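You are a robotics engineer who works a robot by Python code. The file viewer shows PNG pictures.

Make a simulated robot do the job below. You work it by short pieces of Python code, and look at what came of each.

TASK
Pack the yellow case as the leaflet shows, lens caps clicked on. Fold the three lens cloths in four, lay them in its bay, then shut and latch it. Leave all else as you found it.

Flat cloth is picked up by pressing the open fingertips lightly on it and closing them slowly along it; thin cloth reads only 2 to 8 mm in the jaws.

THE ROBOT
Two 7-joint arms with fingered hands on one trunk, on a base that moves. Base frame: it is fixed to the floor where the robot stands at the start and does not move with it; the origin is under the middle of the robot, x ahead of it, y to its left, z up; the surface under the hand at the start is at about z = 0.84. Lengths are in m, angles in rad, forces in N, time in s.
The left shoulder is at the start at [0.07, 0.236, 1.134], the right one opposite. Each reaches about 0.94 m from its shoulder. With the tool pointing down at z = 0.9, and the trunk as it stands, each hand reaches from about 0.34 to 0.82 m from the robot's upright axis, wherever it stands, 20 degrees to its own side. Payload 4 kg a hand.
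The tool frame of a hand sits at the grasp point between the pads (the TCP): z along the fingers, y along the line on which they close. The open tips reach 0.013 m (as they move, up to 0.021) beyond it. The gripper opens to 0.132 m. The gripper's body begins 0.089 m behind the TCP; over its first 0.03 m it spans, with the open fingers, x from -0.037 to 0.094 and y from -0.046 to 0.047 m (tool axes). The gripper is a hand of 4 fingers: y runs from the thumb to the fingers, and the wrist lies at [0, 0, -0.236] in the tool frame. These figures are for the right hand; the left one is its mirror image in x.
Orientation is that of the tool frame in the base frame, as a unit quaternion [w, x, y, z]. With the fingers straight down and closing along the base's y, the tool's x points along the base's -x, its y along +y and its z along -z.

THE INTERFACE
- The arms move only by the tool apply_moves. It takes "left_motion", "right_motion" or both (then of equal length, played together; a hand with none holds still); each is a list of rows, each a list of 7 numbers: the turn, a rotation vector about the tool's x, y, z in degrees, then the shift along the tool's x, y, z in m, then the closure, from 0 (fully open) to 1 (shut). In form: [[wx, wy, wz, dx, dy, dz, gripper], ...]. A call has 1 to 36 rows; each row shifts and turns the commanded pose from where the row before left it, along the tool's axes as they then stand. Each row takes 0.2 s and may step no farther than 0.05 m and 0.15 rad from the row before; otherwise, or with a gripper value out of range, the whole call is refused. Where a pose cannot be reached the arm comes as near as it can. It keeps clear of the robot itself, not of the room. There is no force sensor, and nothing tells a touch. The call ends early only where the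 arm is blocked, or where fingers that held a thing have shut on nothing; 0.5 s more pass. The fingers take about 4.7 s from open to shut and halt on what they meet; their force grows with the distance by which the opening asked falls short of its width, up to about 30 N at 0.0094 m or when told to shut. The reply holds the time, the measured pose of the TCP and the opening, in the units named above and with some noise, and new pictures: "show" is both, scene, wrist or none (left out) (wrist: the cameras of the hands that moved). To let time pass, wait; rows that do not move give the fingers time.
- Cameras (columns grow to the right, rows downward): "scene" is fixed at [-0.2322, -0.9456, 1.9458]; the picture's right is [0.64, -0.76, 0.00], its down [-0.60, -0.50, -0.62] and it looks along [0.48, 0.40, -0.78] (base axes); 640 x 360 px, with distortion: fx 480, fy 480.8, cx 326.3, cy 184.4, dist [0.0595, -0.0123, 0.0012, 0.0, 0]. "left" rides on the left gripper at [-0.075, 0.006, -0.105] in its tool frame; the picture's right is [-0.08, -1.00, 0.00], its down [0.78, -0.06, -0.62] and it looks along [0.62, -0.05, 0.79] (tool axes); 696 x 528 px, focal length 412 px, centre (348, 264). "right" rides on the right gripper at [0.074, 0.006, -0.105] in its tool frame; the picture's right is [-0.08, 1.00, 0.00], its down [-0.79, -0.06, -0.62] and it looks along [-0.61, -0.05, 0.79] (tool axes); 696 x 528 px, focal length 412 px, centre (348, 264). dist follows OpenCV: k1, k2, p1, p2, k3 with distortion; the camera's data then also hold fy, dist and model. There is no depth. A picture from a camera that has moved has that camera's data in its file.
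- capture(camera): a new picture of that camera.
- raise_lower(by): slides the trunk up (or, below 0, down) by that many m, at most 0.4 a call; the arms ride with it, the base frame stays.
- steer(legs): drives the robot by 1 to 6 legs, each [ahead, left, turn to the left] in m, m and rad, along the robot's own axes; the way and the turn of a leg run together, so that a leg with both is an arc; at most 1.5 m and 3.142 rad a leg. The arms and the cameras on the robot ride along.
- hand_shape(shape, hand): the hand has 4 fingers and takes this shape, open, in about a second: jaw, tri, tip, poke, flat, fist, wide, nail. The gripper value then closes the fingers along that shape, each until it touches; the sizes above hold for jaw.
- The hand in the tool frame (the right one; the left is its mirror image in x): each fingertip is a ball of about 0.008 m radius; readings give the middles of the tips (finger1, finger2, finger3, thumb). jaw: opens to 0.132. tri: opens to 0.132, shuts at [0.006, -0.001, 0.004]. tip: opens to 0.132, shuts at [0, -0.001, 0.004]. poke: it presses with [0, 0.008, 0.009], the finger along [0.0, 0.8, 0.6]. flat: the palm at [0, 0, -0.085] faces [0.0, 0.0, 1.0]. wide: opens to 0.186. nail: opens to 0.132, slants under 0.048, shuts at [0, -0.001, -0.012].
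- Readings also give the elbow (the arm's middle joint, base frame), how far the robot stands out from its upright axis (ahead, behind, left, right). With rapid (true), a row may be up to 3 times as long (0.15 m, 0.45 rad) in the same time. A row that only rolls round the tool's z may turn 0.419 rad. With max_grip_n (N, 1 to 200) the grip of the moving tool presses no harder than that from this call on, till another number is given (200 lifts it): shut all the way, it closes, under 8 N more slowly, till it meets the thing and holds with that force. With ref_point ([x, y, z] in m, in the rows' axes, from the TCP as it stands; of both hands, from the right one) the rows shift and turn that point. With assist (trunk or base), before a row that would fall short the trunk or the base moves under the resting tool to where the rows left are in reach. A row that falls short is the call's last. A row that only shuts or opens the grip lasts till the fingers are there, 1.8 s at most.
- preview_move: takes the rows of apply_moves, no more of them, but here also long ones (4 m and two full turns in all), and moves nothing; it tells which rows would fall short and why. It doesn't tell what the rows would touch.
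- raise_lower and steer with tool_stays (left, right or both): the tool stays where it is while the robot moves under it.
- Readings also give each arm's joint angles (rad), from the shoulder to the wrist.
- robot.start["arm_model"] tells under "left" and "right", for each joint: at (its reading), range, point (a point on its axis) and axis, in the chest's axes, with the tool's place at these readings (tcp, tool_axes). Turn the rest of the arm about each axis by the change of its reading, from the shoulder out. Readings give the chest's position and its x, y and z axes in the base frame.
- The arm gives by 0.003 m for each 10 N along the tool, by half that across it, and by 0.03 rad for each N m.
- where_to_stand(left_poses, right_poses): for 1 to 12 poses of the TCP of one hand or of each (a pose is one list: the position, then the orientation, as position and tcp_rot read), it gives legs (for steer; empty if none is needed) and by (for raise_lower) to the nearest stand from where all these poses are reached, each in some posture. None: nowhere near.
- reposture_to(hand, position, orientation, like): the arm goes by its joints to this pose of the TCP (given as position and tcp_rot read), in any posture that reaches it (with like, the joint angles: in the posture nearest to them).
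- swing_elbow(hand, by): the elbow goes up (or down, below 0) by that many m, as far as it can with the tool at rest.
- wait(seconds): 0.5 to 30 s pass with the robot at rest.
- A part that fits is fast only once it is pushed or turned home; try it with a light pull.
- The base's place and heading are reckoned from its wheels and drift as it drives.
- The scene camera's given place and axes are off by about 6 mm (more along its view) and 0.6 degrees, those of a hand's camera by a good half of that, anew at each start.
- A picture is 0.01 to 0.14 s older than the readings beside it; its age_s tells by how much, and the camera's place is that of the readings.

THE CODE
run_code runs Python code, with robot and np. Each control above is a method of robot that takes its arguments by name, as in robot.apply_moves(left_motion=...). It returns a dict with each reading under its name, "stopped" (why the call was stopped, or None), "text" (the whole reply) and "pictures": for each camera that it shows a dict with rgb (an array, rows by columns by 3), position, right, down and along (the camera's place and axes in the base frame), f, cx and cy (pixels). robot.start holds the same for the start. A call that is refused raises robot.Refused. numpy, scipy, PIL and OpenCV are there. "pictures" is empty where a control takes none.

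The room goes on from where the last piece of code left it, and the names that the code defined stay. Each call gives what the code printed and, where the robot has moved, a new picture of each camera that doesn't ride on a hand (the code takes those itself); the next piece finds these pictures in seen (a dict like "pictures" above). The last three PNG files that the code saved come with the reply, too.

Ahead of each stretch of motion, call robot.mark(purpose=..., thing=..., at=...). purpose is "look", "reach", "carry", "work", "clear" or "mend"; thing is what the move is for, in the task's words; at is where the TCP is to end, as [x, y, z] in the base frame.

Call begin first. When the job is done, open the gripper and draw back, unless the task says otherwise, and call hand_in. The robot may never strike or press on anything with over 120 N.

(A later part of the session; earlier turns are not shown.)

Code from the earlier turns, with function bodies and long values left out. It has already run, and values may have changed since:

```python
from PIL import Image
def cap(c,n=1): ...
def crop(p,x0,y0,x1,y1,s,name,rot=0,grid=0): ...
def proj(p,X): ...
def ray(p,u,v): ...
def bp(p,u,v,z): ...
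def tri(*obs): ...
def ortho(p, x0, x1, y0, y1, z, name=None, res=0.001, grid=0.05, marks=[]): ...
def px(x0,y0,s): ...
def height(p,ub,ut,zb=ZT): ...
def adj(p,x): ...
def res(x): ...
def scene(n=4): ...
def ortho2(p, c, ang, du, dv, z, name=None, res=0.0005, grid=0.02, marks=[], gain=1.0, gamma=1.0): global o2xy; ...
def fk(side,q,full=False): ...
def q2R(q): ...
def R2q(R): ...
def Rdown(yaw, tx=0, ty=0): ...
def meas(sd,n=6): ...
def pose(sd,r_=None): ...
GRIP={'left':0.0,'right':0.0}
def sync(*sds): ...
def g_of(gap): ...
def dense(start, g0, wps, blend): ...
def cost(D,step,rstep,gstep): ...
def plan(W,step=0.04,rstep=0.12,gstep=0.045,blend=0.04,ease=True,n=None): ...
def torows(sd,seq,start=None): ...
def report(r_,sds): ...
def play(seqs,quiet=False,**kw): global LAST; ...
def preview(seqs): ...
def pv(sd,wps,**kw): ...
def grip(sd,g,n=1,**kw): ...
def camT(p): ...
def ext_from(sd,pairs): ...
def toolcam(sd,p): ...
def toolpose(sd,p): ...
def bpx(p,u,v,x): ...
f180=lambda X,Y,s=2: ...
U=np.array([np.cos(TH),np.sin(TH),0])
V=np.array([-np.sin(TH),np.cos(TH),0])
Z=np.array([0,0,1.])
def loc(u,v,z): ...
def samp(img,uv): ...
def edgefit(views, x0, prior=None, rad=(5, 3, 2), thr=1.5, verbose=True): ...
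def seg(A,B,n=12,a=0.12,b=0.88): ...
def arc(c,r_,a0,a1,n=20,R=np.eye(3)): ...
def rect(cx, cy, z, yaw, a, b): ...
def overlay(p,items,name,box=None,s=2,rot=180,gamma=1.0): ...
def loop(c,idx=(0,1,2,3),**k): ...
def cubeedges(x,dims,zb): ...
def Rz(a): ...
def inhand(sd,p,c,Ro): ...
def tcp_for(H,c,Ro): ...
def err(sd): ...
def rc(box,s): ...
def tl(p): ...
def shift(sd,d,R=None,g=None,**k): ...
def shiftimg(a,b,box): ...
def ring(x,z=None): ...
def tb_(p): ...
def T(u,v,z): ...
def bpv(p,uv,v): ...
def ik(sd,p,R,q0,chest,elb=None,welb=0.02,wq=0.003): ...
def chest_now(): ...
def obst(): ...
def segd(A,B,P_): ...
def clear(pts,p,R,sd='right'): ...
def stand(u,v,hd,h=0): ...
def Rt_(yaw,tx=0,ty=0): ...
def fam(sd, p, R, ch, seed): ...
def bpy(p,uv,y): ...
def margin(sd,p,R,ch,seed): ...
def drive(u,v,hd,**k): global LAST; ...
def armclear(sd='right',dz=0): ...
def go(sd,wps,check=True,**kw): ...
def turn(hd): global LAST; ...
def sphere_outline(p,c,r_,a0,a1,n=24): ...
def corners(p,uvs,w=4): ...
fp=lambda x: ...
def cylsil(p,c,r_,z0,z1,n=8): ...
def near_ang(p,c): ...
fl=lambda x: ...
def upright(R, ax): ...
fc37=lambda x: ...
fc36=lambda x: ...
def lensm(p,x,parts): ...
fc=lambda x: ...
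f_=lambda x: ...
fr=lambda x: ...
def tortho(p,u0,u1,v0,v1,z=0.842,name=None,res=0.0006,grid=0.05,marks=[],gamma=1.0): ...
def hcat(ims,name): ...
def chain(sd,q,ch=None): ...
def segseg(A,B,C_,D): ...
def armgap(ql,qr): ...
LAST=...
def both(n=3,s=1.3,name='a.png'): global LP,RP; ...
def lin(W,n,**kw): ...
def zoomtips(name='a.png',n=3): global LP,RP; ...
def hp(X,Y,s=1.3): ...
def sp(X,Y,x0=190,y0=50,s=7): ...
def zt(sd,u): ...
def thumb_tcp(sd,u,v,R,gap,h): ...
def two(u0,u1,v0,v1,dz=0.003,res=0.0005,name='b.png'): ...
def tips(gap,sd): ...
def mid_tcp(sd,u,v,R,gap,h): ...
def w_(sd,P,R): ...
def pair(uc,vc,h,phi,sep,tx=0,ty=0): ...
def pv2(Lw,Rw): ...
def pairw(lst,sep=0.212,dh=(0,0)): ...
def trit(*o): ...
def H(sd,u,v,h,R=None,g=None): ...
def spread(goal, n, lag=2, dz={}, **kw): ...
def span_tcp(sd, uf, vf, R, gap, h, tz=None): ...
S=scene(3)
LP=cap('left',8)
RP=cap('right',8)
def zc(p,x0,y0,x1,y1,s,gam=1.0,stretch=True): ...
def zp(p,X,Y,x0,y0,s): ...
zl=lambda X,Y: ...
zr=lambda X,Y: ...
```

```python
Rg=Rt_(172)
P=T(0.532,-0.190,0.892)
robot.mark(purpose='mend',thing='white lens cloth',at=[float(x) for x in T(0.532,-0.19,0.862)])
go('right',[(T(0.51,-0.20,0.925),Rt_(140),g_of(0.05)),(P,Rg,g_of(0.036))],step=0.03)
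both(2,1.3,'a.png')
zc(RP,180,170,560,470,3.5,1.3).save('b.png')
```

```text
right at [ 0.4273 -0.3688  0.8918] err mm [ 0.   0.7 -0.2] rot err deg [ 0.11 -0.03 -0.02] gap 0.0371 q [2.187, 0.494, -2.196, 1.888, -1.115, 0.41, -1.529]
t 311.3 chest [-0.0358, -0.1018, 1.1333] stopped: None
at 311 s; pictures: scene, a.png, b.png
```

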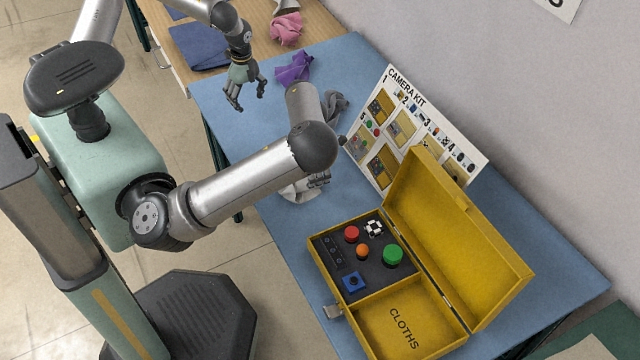

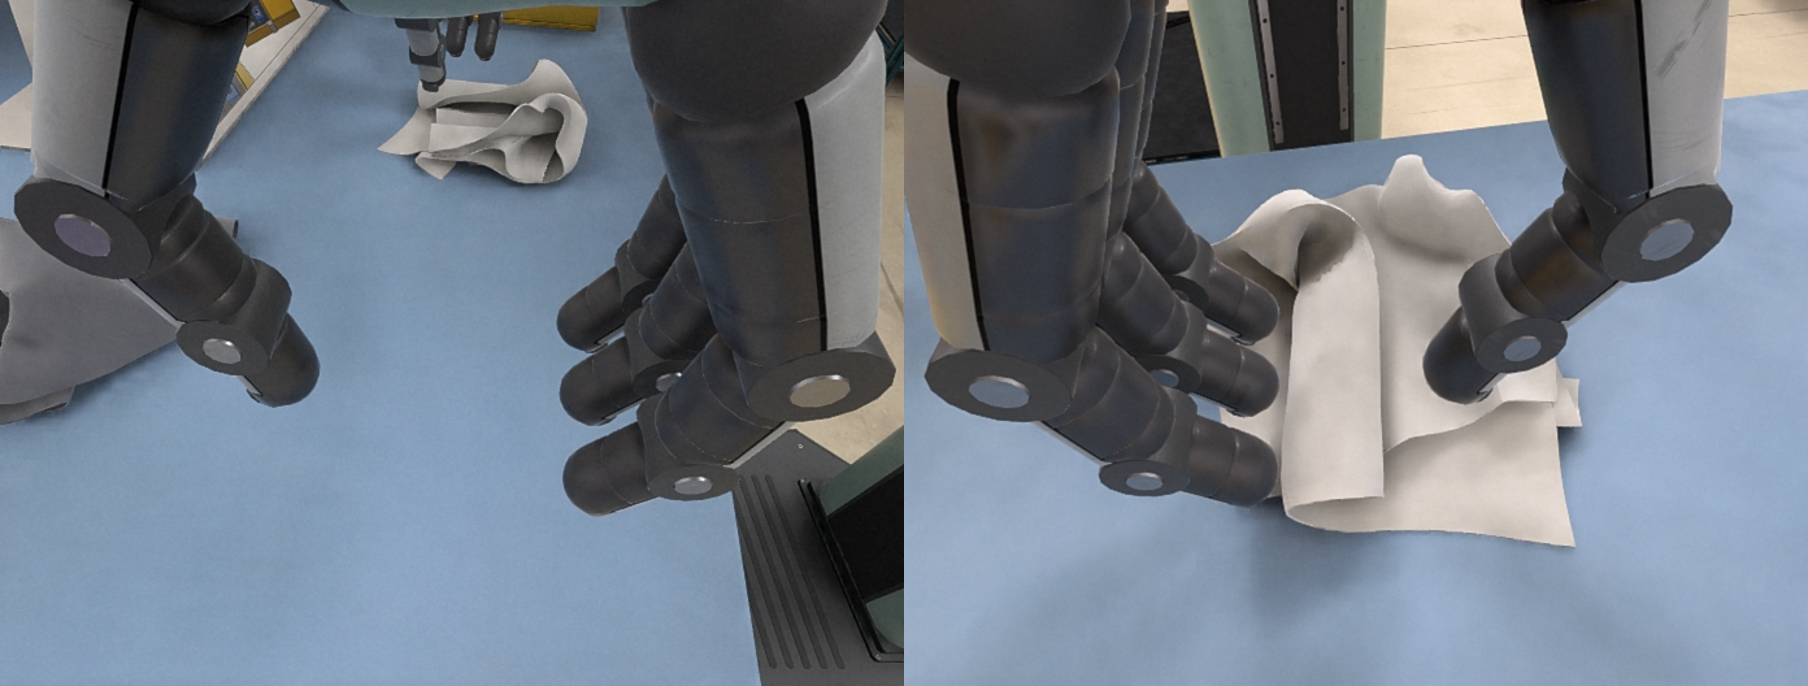

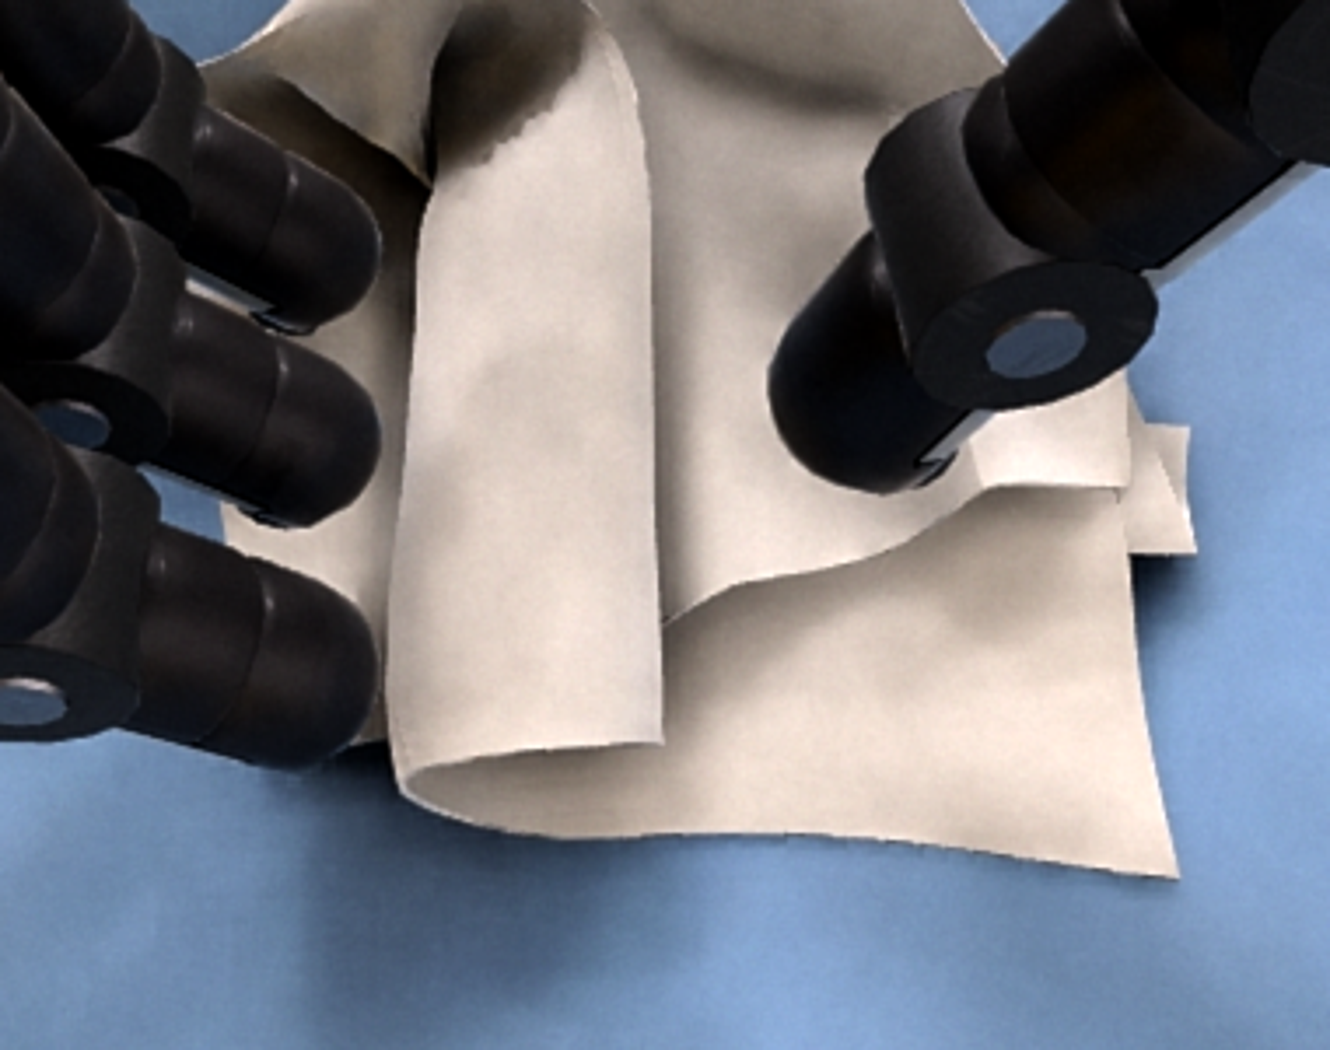

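```python
P=T(0.535,-0.192,0.8615)
go('right',[(P,None,None)],step=0.012)
robot.mark(purpose='mend',thing='white lens cloth',at=[float(x) for x in P+0.06*Z])
lin({'right':(P-0.002*Z,None,1.0)},9,max_grip_n=12)
print(LAST['right_fingertips'])
go('right',[(P+0.07*Z-0.01*U,None,None)],step=0.02)
both(2,1.3,'a.png')
```

```text
right at [ 0.4291 -0.3724  0.8614] err mm [-0.3  0.1 -0.1] rot err deg [ 0.    0.   -0.02] gap 0.0371 q [2.126, 0.494, -2.217, 1.878, -1.084, 0.351, -1.534]
t 313.1 chest [-0.0358, -0.1018, 1.1333] stopped: None
right at [ 0.4287 -0.3724  0.8611] err mm [-0.7  0.1  1.6] rot err deg [ 0.03  0.11 -0.02] gap 0.0049 q [2.126, 0.494, -2.217, 1.88, -1.084, 0.351, -1.534]
t 315.6 chest [-0.0359, -0.1017, 1.1333] stopped: None
[[0.0234, 0.0056, 0.0038], [0.0001, 0.0119, 0.0055], [-0.023, 0.0061, 0.0042], [0.0004, -0.0065, 0.0014]]
right at [ 0.4197 -0.3683  0.9313] err mm [-0.3  0.6 -0.2] rot err deg [ 0.11 -0.03 -0.02] gap 0.0041 q [2.253, 0.517, -2.15, 1.906, -1.18, 0.478, -1.536]
t 317.3 chest [-0.036, -0.1017, 1.1333] stopped: None
at 318 s; pictures: scene, a.png
```

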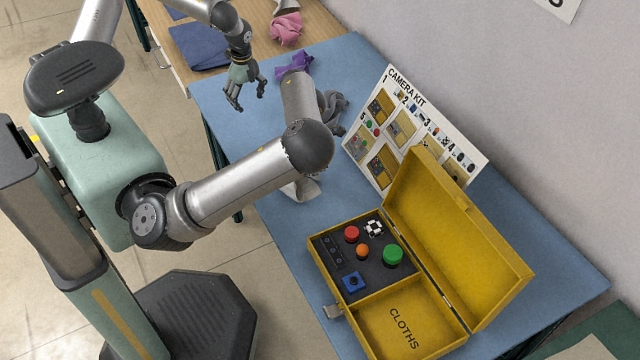

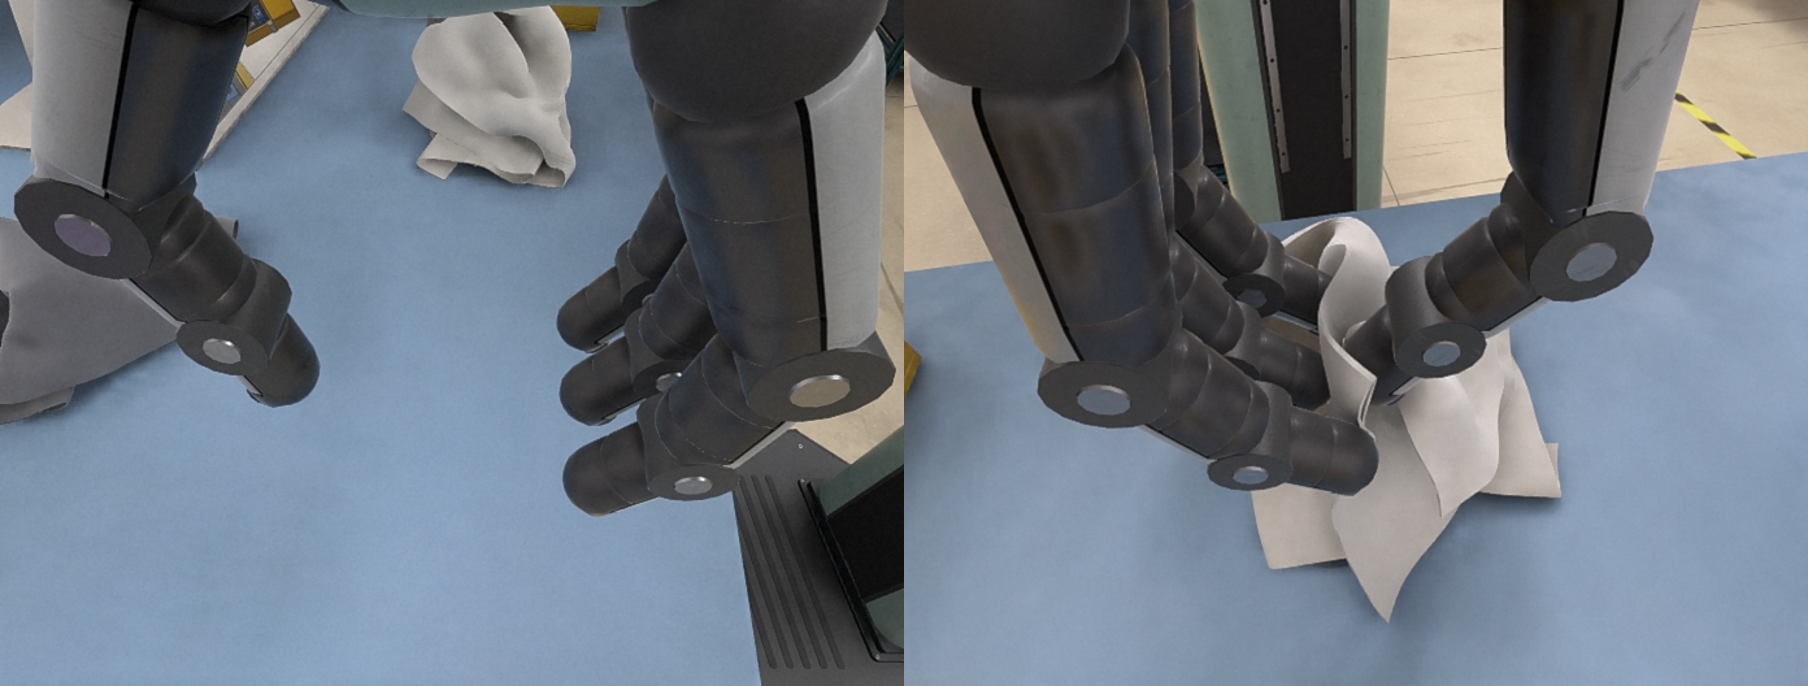

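```python
PR=T(0.52,-0.13,1.15)
Rl=Rt_(90,ty=45)
print(np.round(Rl[:,2]@np.array([U,V,Z]).T,2))
PL=T(0.50,0.06,1.00)
for sd,P,R in [('right',PR,Rt_(172)),('left',PL,Rl)]:
    print(margin(sd,P,R,chest_now(),LAST[sd+'_joint angles']))
robot.mark(purpose='mend',thing='white lens cloth',at=[float(x) for x in PR])
go(None,([(PL,Rl,g_of(0.04))],[(T(0.51,-0.18,1.06),None,None),(PR,None,None)]),step=0.03)
both(2,1.3,'a.png')
S=scene(3); crop(S,220,40,400,220,5,'s.png')
```

```text
[-0.   -0.71 -0.71]
(np.float64(0.23723650845572844), array([ 2.6974,  0.1523, -2.3273,  1.525 , -1.2034,  1.1209, -1.7115]))
(np.float64(0.6127984073938624), array([ 2.0523,  0.8672, -1.9528,  1.8149, -0.7546,  0.7767, -0.4235]))
left at [ 0.488  -0.1237  0.9996] err mm [ 0.1  1.2 -0.4] rot err deg [ 0.1   0.05 -0.09] gap 0.0403 q [2.098, 0.862, -2.021, 1.826, -0.695, 0.785, -0.398]
right at [ 0.4384 -0.3083  1.1501] err mm [0.6 0.9 0.1] rot err deg [ 0.    0.   -0.13] gap 0.0041 q [2.672, 0.164, -2.283, 1.508, -1.278, 1.094, -1.752]
t 319.8 chest [-0.0357, -0.1013, 1.1324] stopped: None
at 323 s; pictures: scene, a.png, s.png
```

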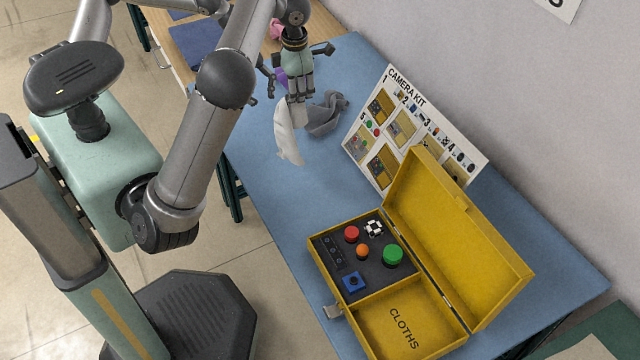

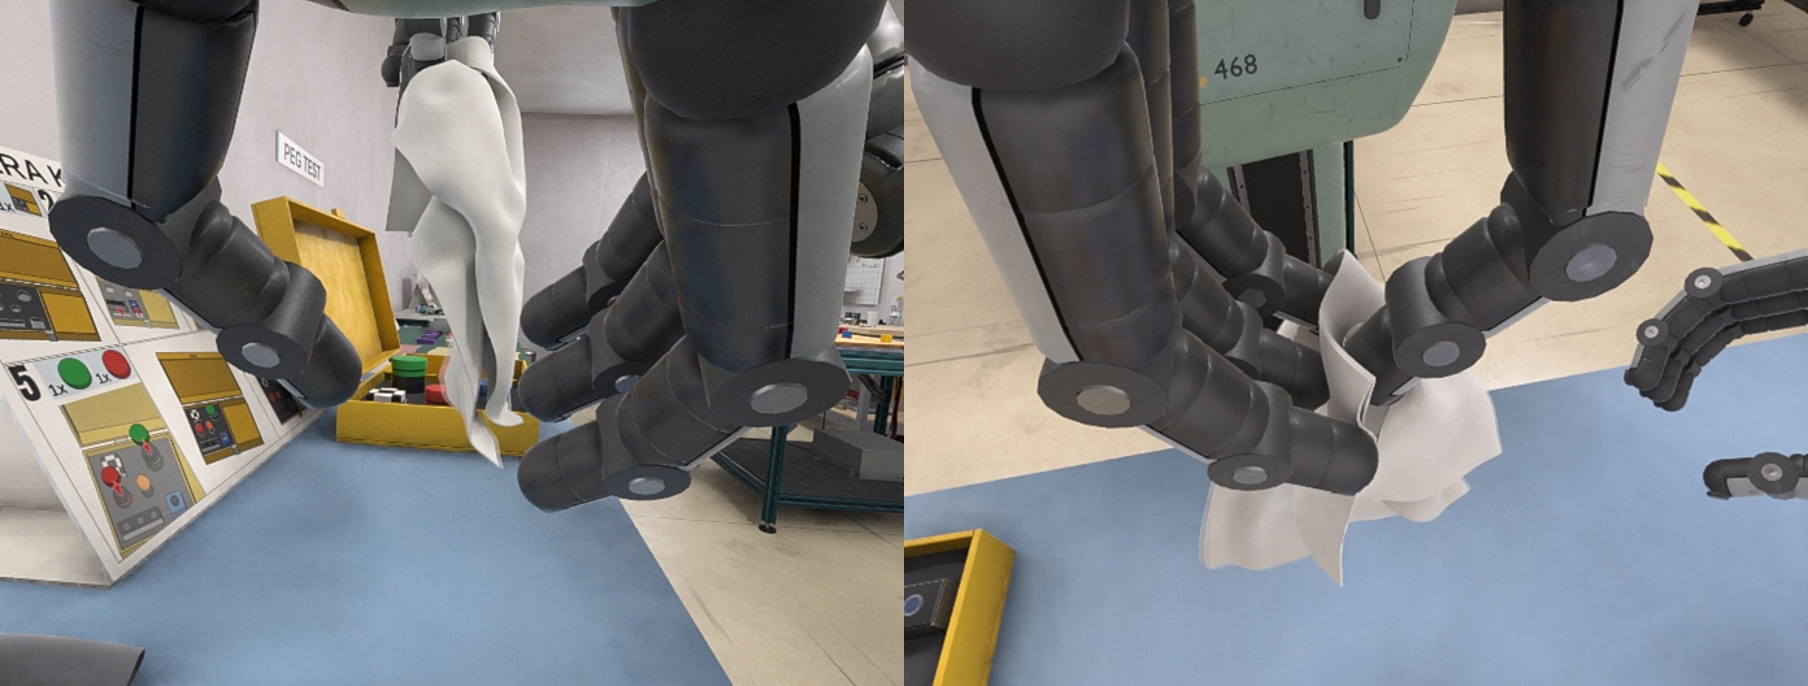

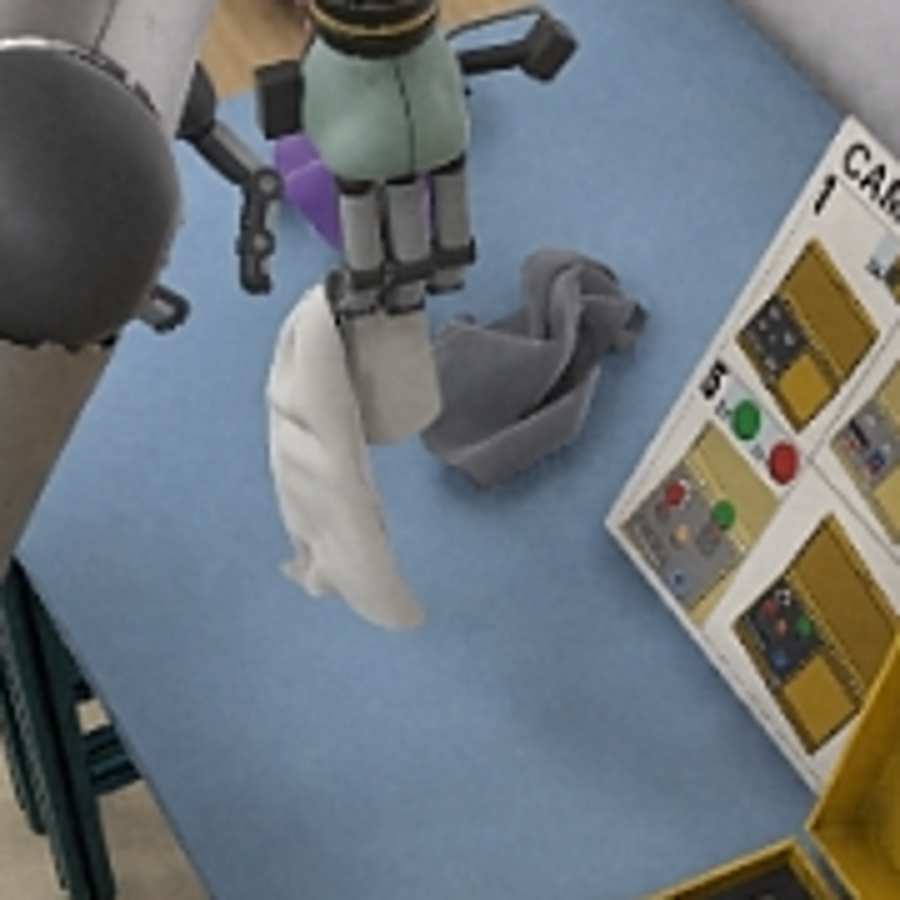

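```python
LP=cap('left',3);RP=cap('right',3); S=scene(3)
a=zc(LP,270,10,440,200,5.5,1.2); b=zc(LP,270,185,440,375,5.5,1.2)
hcat([a,b],'a.png')
zc(RP,200,170,500,470,3.5,1.3).save('b.png')
crop(S,260,85,330,175,10,'s.png')
```

```text
at 323 s; pictures: a.png, b.png, s.png
```

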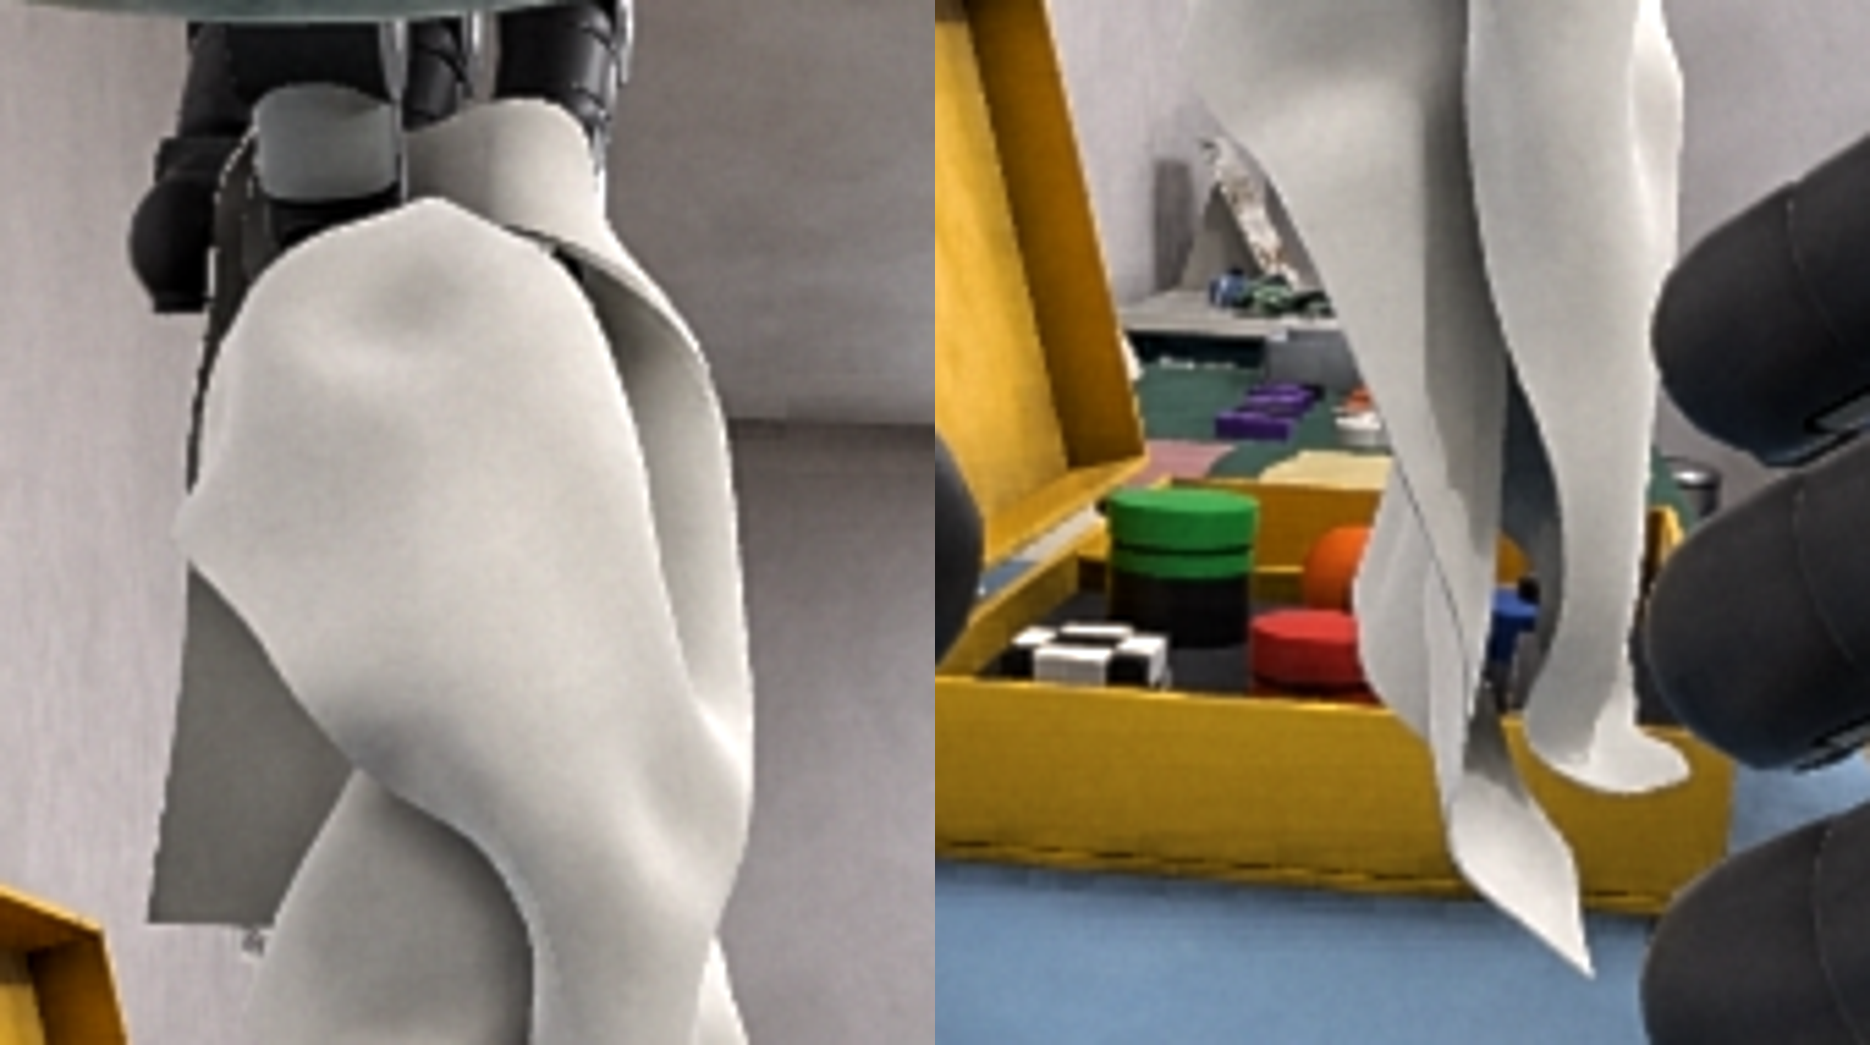

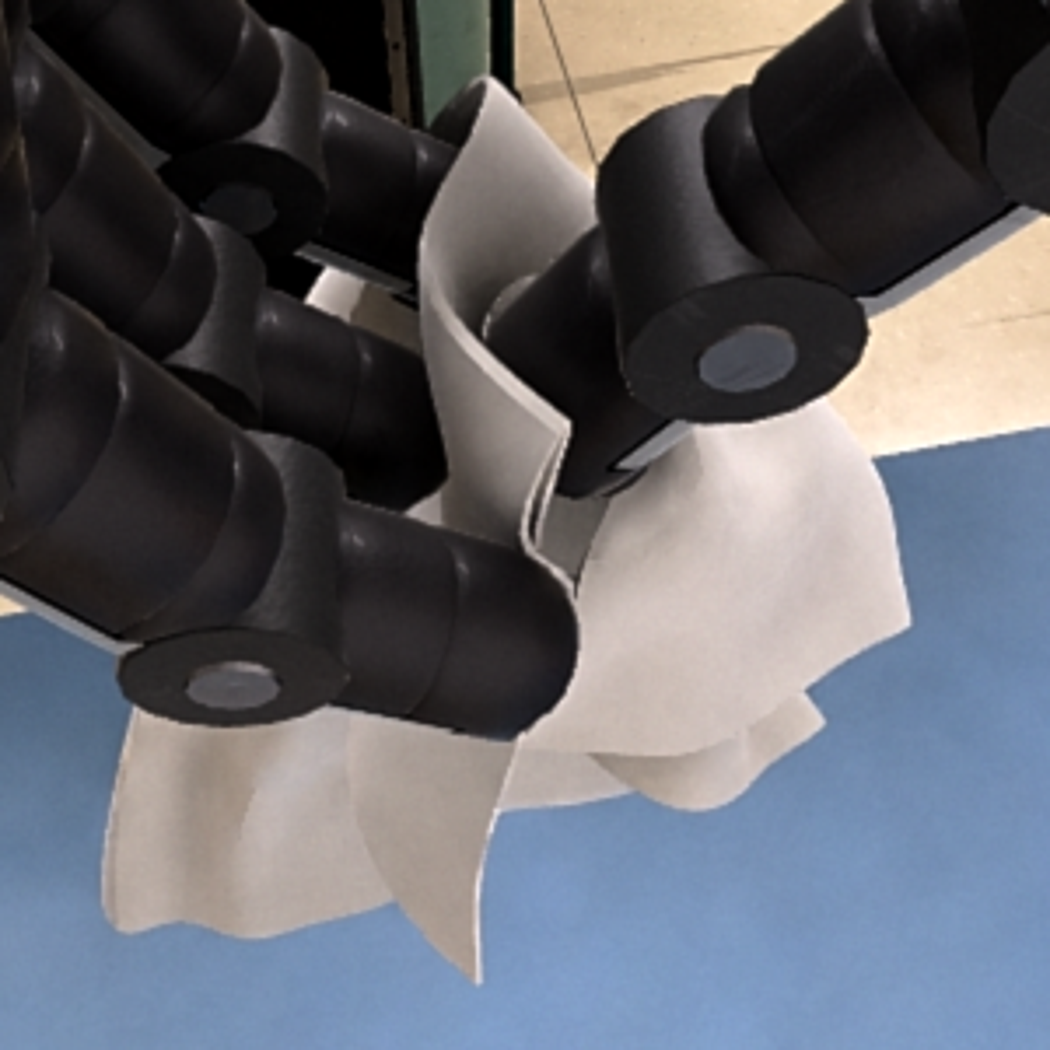

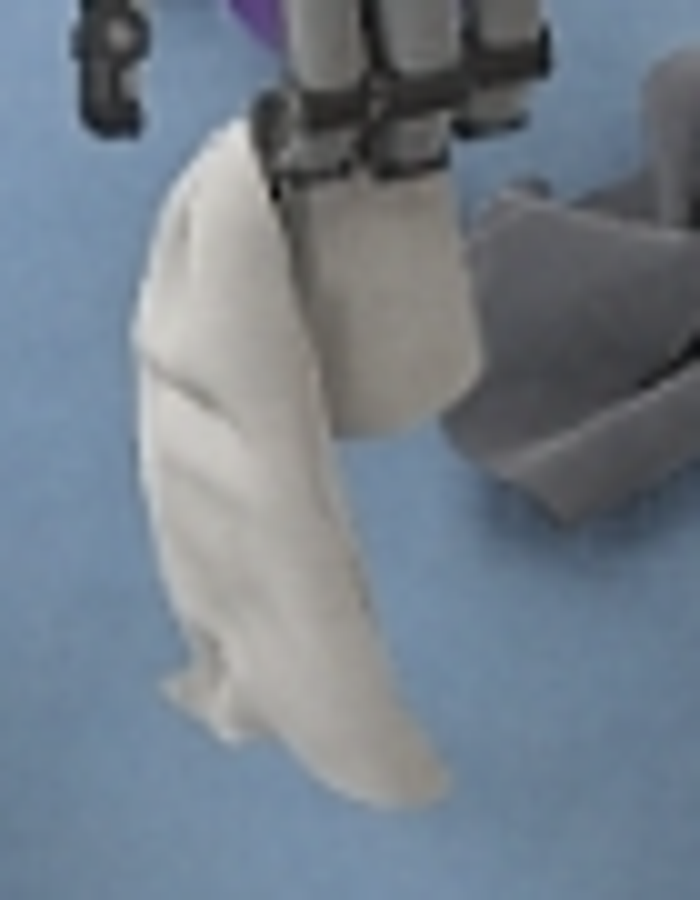

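```python
zl=lambda X,Y: zp(LP,X,Y,270,185,5.5); zl0=lambda X,Y: zp(LP,X,Y,270,10,5.5); zr=lambda X,Y: zp(RP,X,Y,200,170,3.5); zs=lambda X,Y: sp(X,Y,260,85,10)
print('low a',trit(zl(657,975),zr(822,722)), trit(zl(657,975),zs(232,742)), trit(zl(657,975),zs(168,688)))
print('low b',trit(zl(755,770),zs(168,688)), trit(zl(755,770),zs(232,742)))
print('up1',trit(zl0(152,920),zr(478,985)), trit(zl0(152,920),zs(483,365)))
print('up2',trit(zl0(178,530),zr(912,625)))
print('fold',trit(zr(122,932),zs(450,790)))
ch=chest_now()
for z in [0.98,1.03]:
  for ty in [60,75,90]:
    for yaw in [90,70,50]:
        m=margin('left',T(0.50,-0.07,z),Rt_(yaw,ty=ty),ch,LAST['left_joint angles']); print(z,ty,yaw,np.round(m[0],2),np.round(m[1],2))
for z in [1.2,1.25,1.3]:
    m=margin('right',T(0.52,-0.13,z),Rt_(172),ch,LAST['right_joint angles']); print(z,np.round(m[0],2),np.round(m[1],2))
```

```text
low a (array([ 0.4763, -0.0472,  0.9351]), array([0., 0.])) (array([ 0.4765, -0.1063,  0.9148]), array([0.0044, 0.0044])) (array([ 0.4727, -0.0842,  0.9214]), array([0.001, 0.001]))
low b (array([ 0.4627, -0.1033,  0.9438]), array([0.0013, 0.0013])) (array([ 0.4657, -0.1263,  0.939 ]), array([0.0067, 0.0067]))
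up1 (array([ 0.5471, -0.1387,  1.0479]), array([0.0047, 0.0047])) (array([ 0.5516, -0.1273,  1.0473]), array([0.0022, 0.0022]))
up2 (array([ 0.5318, -0.0795,  1.0893]), array([0.0086, 0.0086]))
fold (array([ 0.5029, -0.2002,  0.9769]), array([0.0007, 0.0007]))
0.98 60 90 0.4 [ 2.    0.69 -2.17  1.89 -0.1   0.61 -0.1 ]
0.98 60 70 0.64 [ 1.83  0.56 -1.93  1.59 -0.44  1.01 -0.47]
0.98 60 50 0.47 [ 1.89  0.29 -2.09  1.27 -0.52  1.42 -0.79]
0.98 75 90 0.66 [ 1.61  0.82 -1.82  1.86 -0.15  0.65 -0.26]
0.98 75 70 0.75 [ 1.62  0.62 -1.82  1.54 -0.29  1.11 -0.44]
0.98 75 50 0.45 [ 1.7   0.33 -1.99  1.18 -0.34  1.55 -0.64]
0.98 90 90 0.72 [ 1.41  0.82 -1.78  1.8   0.12  0.75 -0.25]
0.98 90 70 0.8 [ 1.41  0.62 -1.73  1.47 -0.02  1.21 -0.3 ]
0.98 90 50 0.34 [ 1.46  0.36 -1.81  1.1  -0.    1.66 -0.3 ]
1.03 60 90 0.63 [ 1.9   0.76 -1.85  1.88 -0.38  0.64 -0.13]
1.03 60 70 0.77 [ 1.8   0.57 -1.72  1.57 -0.7   1.02 -0.54]
1.03 60 50 0.52 [ 1.95  0.3  -2.05  1.27 -0.56  1.47 -0.75]
1.03 75 90 0.63 [ 1.68  0.84 -1.76  1.88 -0.18  0.67 -0.17]
1.03 75 70 0.85 [ 1.66  0.64 -1.71  1.56 -0.38  1.12 -0.4 ]
1.03 75 50 0.43 [ 1.76  0.34 -1.91  1.19 -0.54  1.58 -0.73]
1.03 90 90 0.66 [ 1.47  0.85 -1.72  1.85  0.09  0.73 -0.17]
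1.03 90 70 0.81 [ 1.46  0.65 -1.66  1.52 -0.06  1.19 -0.23]
1.03 90 50 0.36 [ 1.5   0.39 -1.74  1.16  0.    1.65 -0.2 ]
1.2 0.09 [ 2.79  0.02 -2.48  1.38 -1.22  1.32 -1.86]
1.25 -0.15 [ 2.87 -0.12 -2.71  1.27 -1.03  1.57 -1.86]
1.3 -0.03 [ 2.63  0.17 -2.5   1.02  1.14  2.03  0.34]
at 323 s; pictures: none, as the robot has not moved
```

```python
robot.mark(purpose='reach',thing='white lens cloth',at=[float(x) for x in T(0.478,-0.105,0.96)])
LAST=robot.hand_shape(shape='tip',hand='left'); GRIP['left']=0.0
print(LAST['left_fingertips'])
Rl=Rt_(90,ty=72)
PL=T(0.478,-0.025,0.972)
go(None,([(PL,Rl,g_of(0.04))],[(T(0.52,-0.13,1.17),None,None)]),step=0.03,gstep=0.06)
print(LAST['left_fingertips'])
LP=cap('left',1);RP=cap('right',1); S=scene(2)
both(2,1.3,'a.png')
crop(S,240,70,340,190,8,'s.png')
```

```text
[[-0.0233, 0.0945, -0.0062], [-0.0001, 0.0739, 0.0064], [0.0229, 0.0955, -0.0068], [0.0009, -0.0723, 0.0049]]
left at [ 0.4372 -0.1952  0.9718] err mm [ 0.6  1.  -0.2] rot err deg [ 0.13 -0.22  0.02] gap 0.0409 q [1.681, 0.939, -1.894, 1.923, -0.197, 0.696, -0.312]
right at [ 0.4373 -0.3086  1.1702] err mm [-0.5  0.6  0.2] rot err deg [ 0.    0.   -0.24] gap 0.0041 q [2.705, 0.122, -2.327, 1.456, -1.299, 1.159, -1.817]
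t 327.4 chest [-0.036, -0.1008, 1.1338] stopped: None
[[-0.0228, 0.1034, -0.0123], [0.0, 0.0283, 0.0057], [0.0234, 0.103, -0.0131], [0.0001, -0.0302, 0.003]]
at 328 s; pictures: scene, a.png, s.png
```

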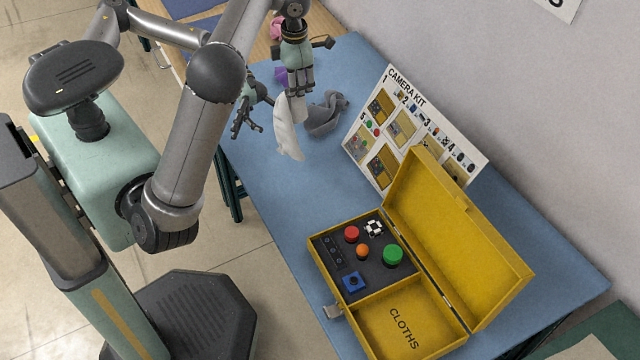

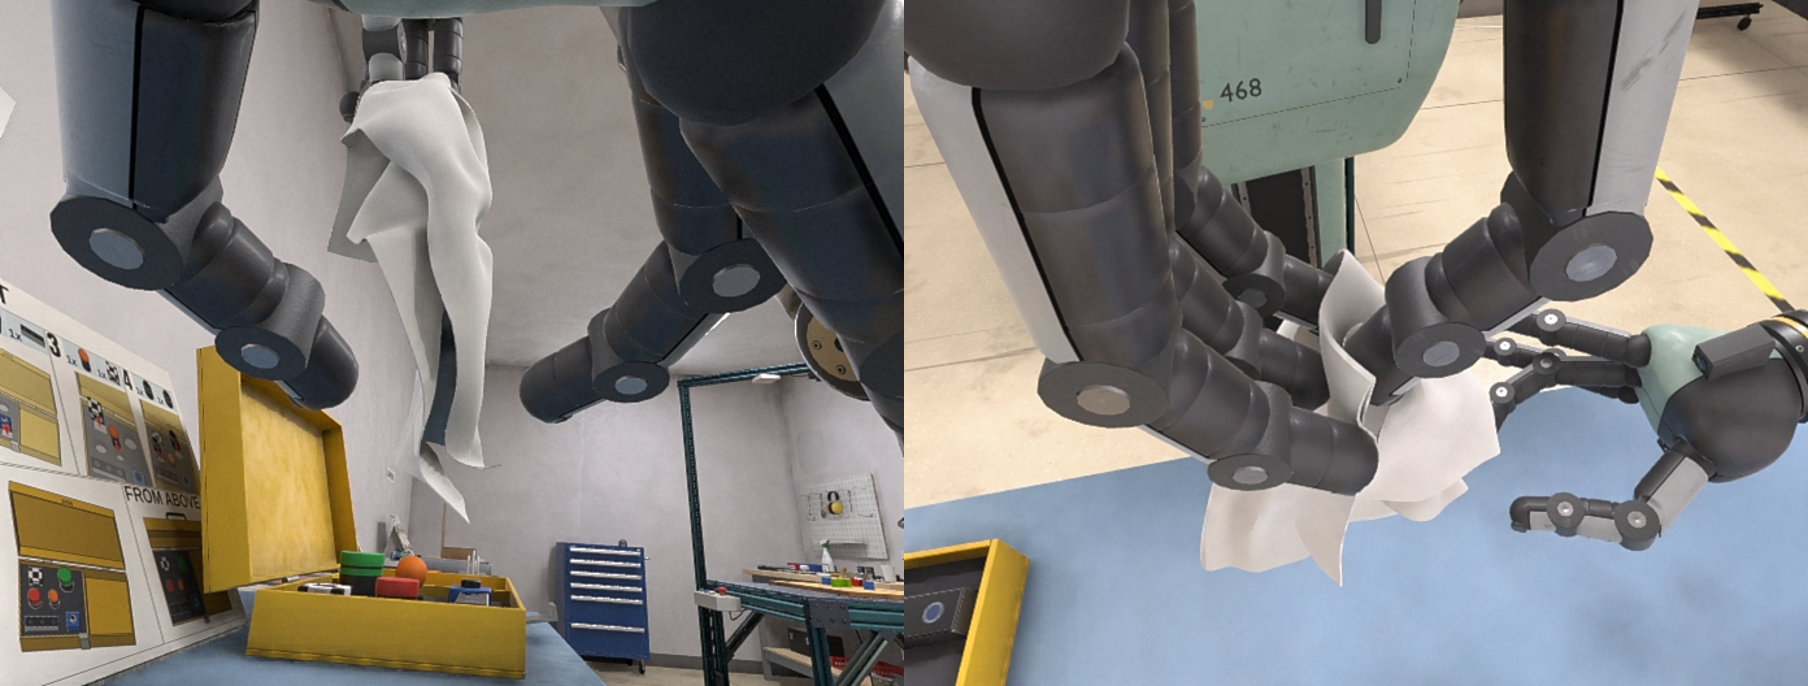

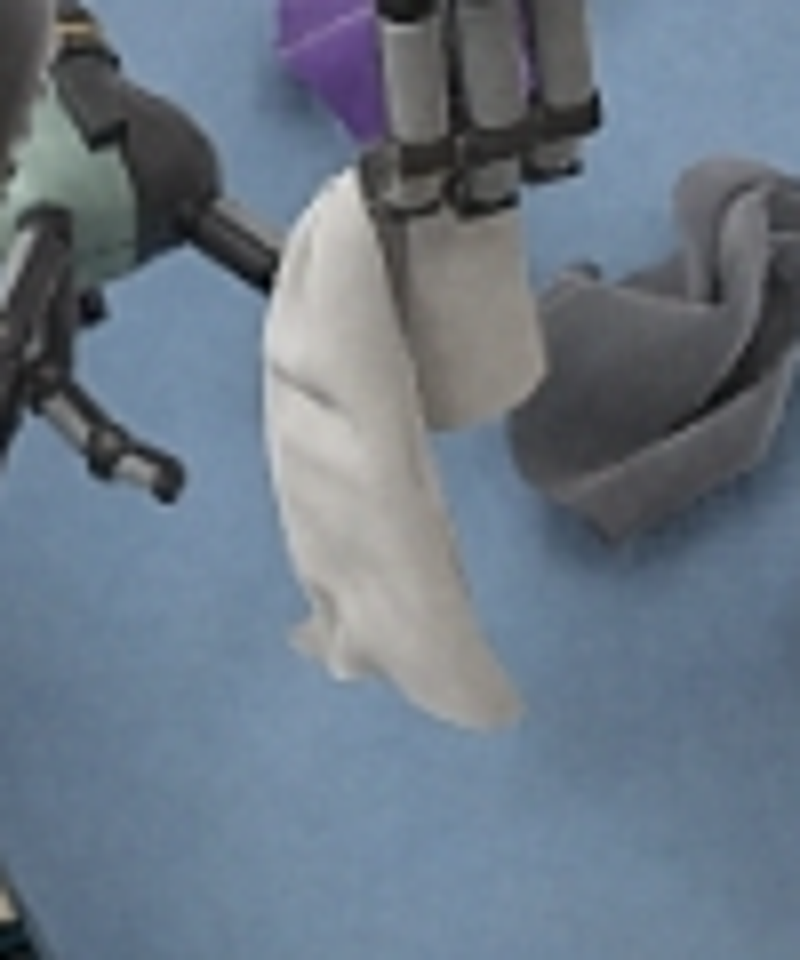

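```python
def near_line(o,A,B):
    p,u,v=o; c=np.array(p['position']); d=bp(p,u,v,c[2]+1.0)-c; d/=np.linalg.norm(d)
    e=(B-A)/np.linalg.norm(B-A); t=np.linalg.lstsq(np.array([d,-e]).T,A-c,rcond=None)[0]
    return tb_((c+d*t[0]+A+e*t[1])/2), np.linalg.norm(c+d*t[0]-A-e*t[1])
dz=pose('right')[0]-T(0.52,-0.13,1.15)-np.array([0.0006,0.0009,0.0001])
print(near_line(hp(469,523),T(0.4763,-0.0472,0.9351)+dz,T(0.4765,-0.1063,0.9148)+dz))
print(near_line(hp(497,465),T(0.4627,-0.1033,0.9438)+dz,T(0.4657,-0.1263,0.939)+dz))
print(trit(hp(469,523),sp(290,637,240,70,8)),trit(hp(469,523),sp(343,680,240,70,8)),trit(hp(497,465),sp(290,637,240,70,8)))
zc(LP,270,270,420,420,7,1.0).save('a.png')
```

```text
(array([ 0.4733, -0.0968,  0.9383]), np.float64(0.00443170669410164))
(array([ 0.4623, -0.114 ,  0.9614]), np.float64(0.0018512541295350603))
(array([ 0.4714, -0.0832,  0.938 ]), array([0.0002, 0.0002])) (array([ 0.4745, -0.1133,  0.9399]), array([0.0037, 0.0037])) (array([ 0.463 , -0.1023,  0.9598]), array([0.001, 0.001]))
at 328 s; pictures: a.png
```

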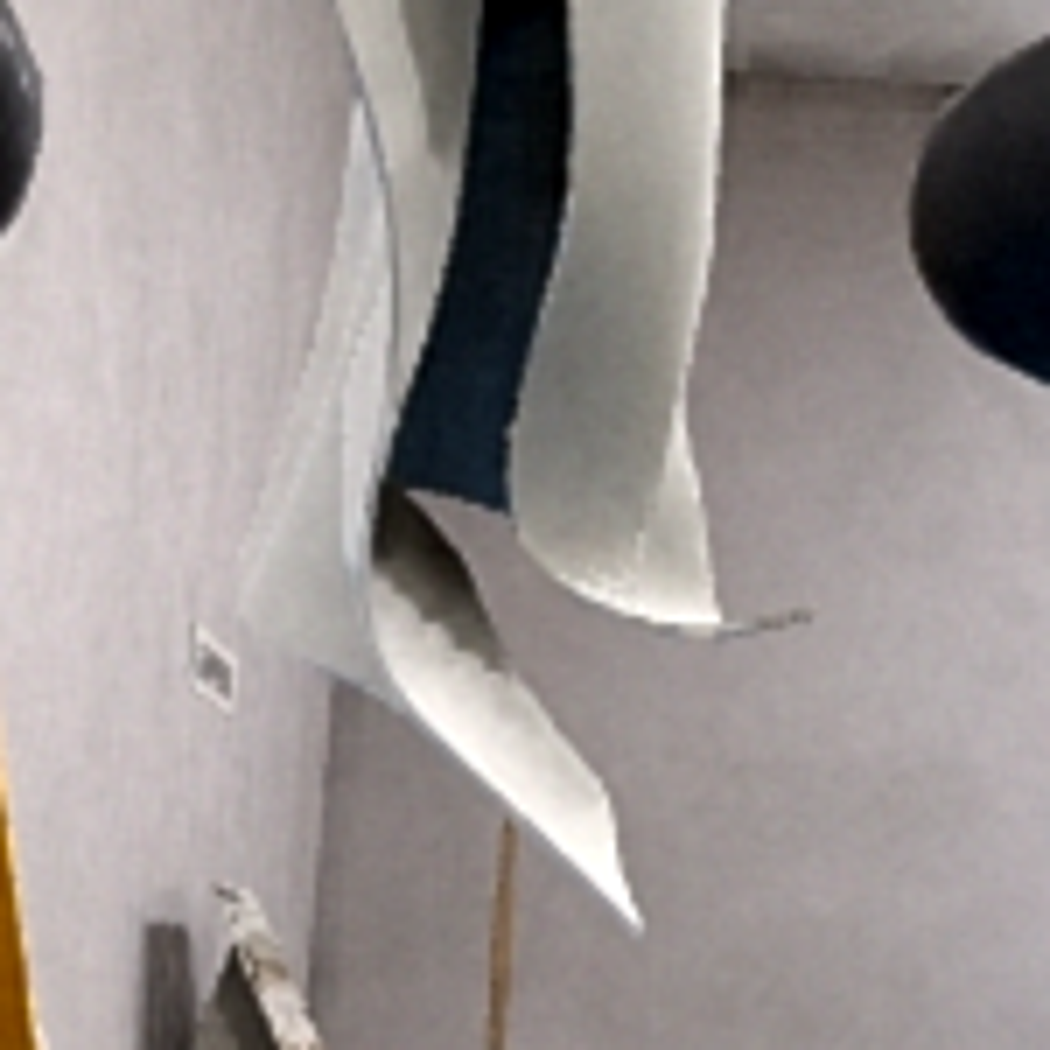

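```python
LP1=LP
go('left',[(T(0.481,-0.085,0.951),None,None)],step=0.02)
both(2,1.3,'a.png')
S=scene(2); crop(S,250,110,320,175,12,'s.png')
```

```text
left at [ 0.4185 -0.2523  0.9512] err mm [0.8 0.9 0.2] rot err deg [ 0.04 -0.24  0.15] gap 0.0389 q [1.63, 0.799, -1.897, 1.915, -0.138, 0.564, -0.288]
t 329.8 chest [-0.0359, -0.101, 1.1328] stopped: None
at 330 s; pictures: scene, a.png, s.png
```

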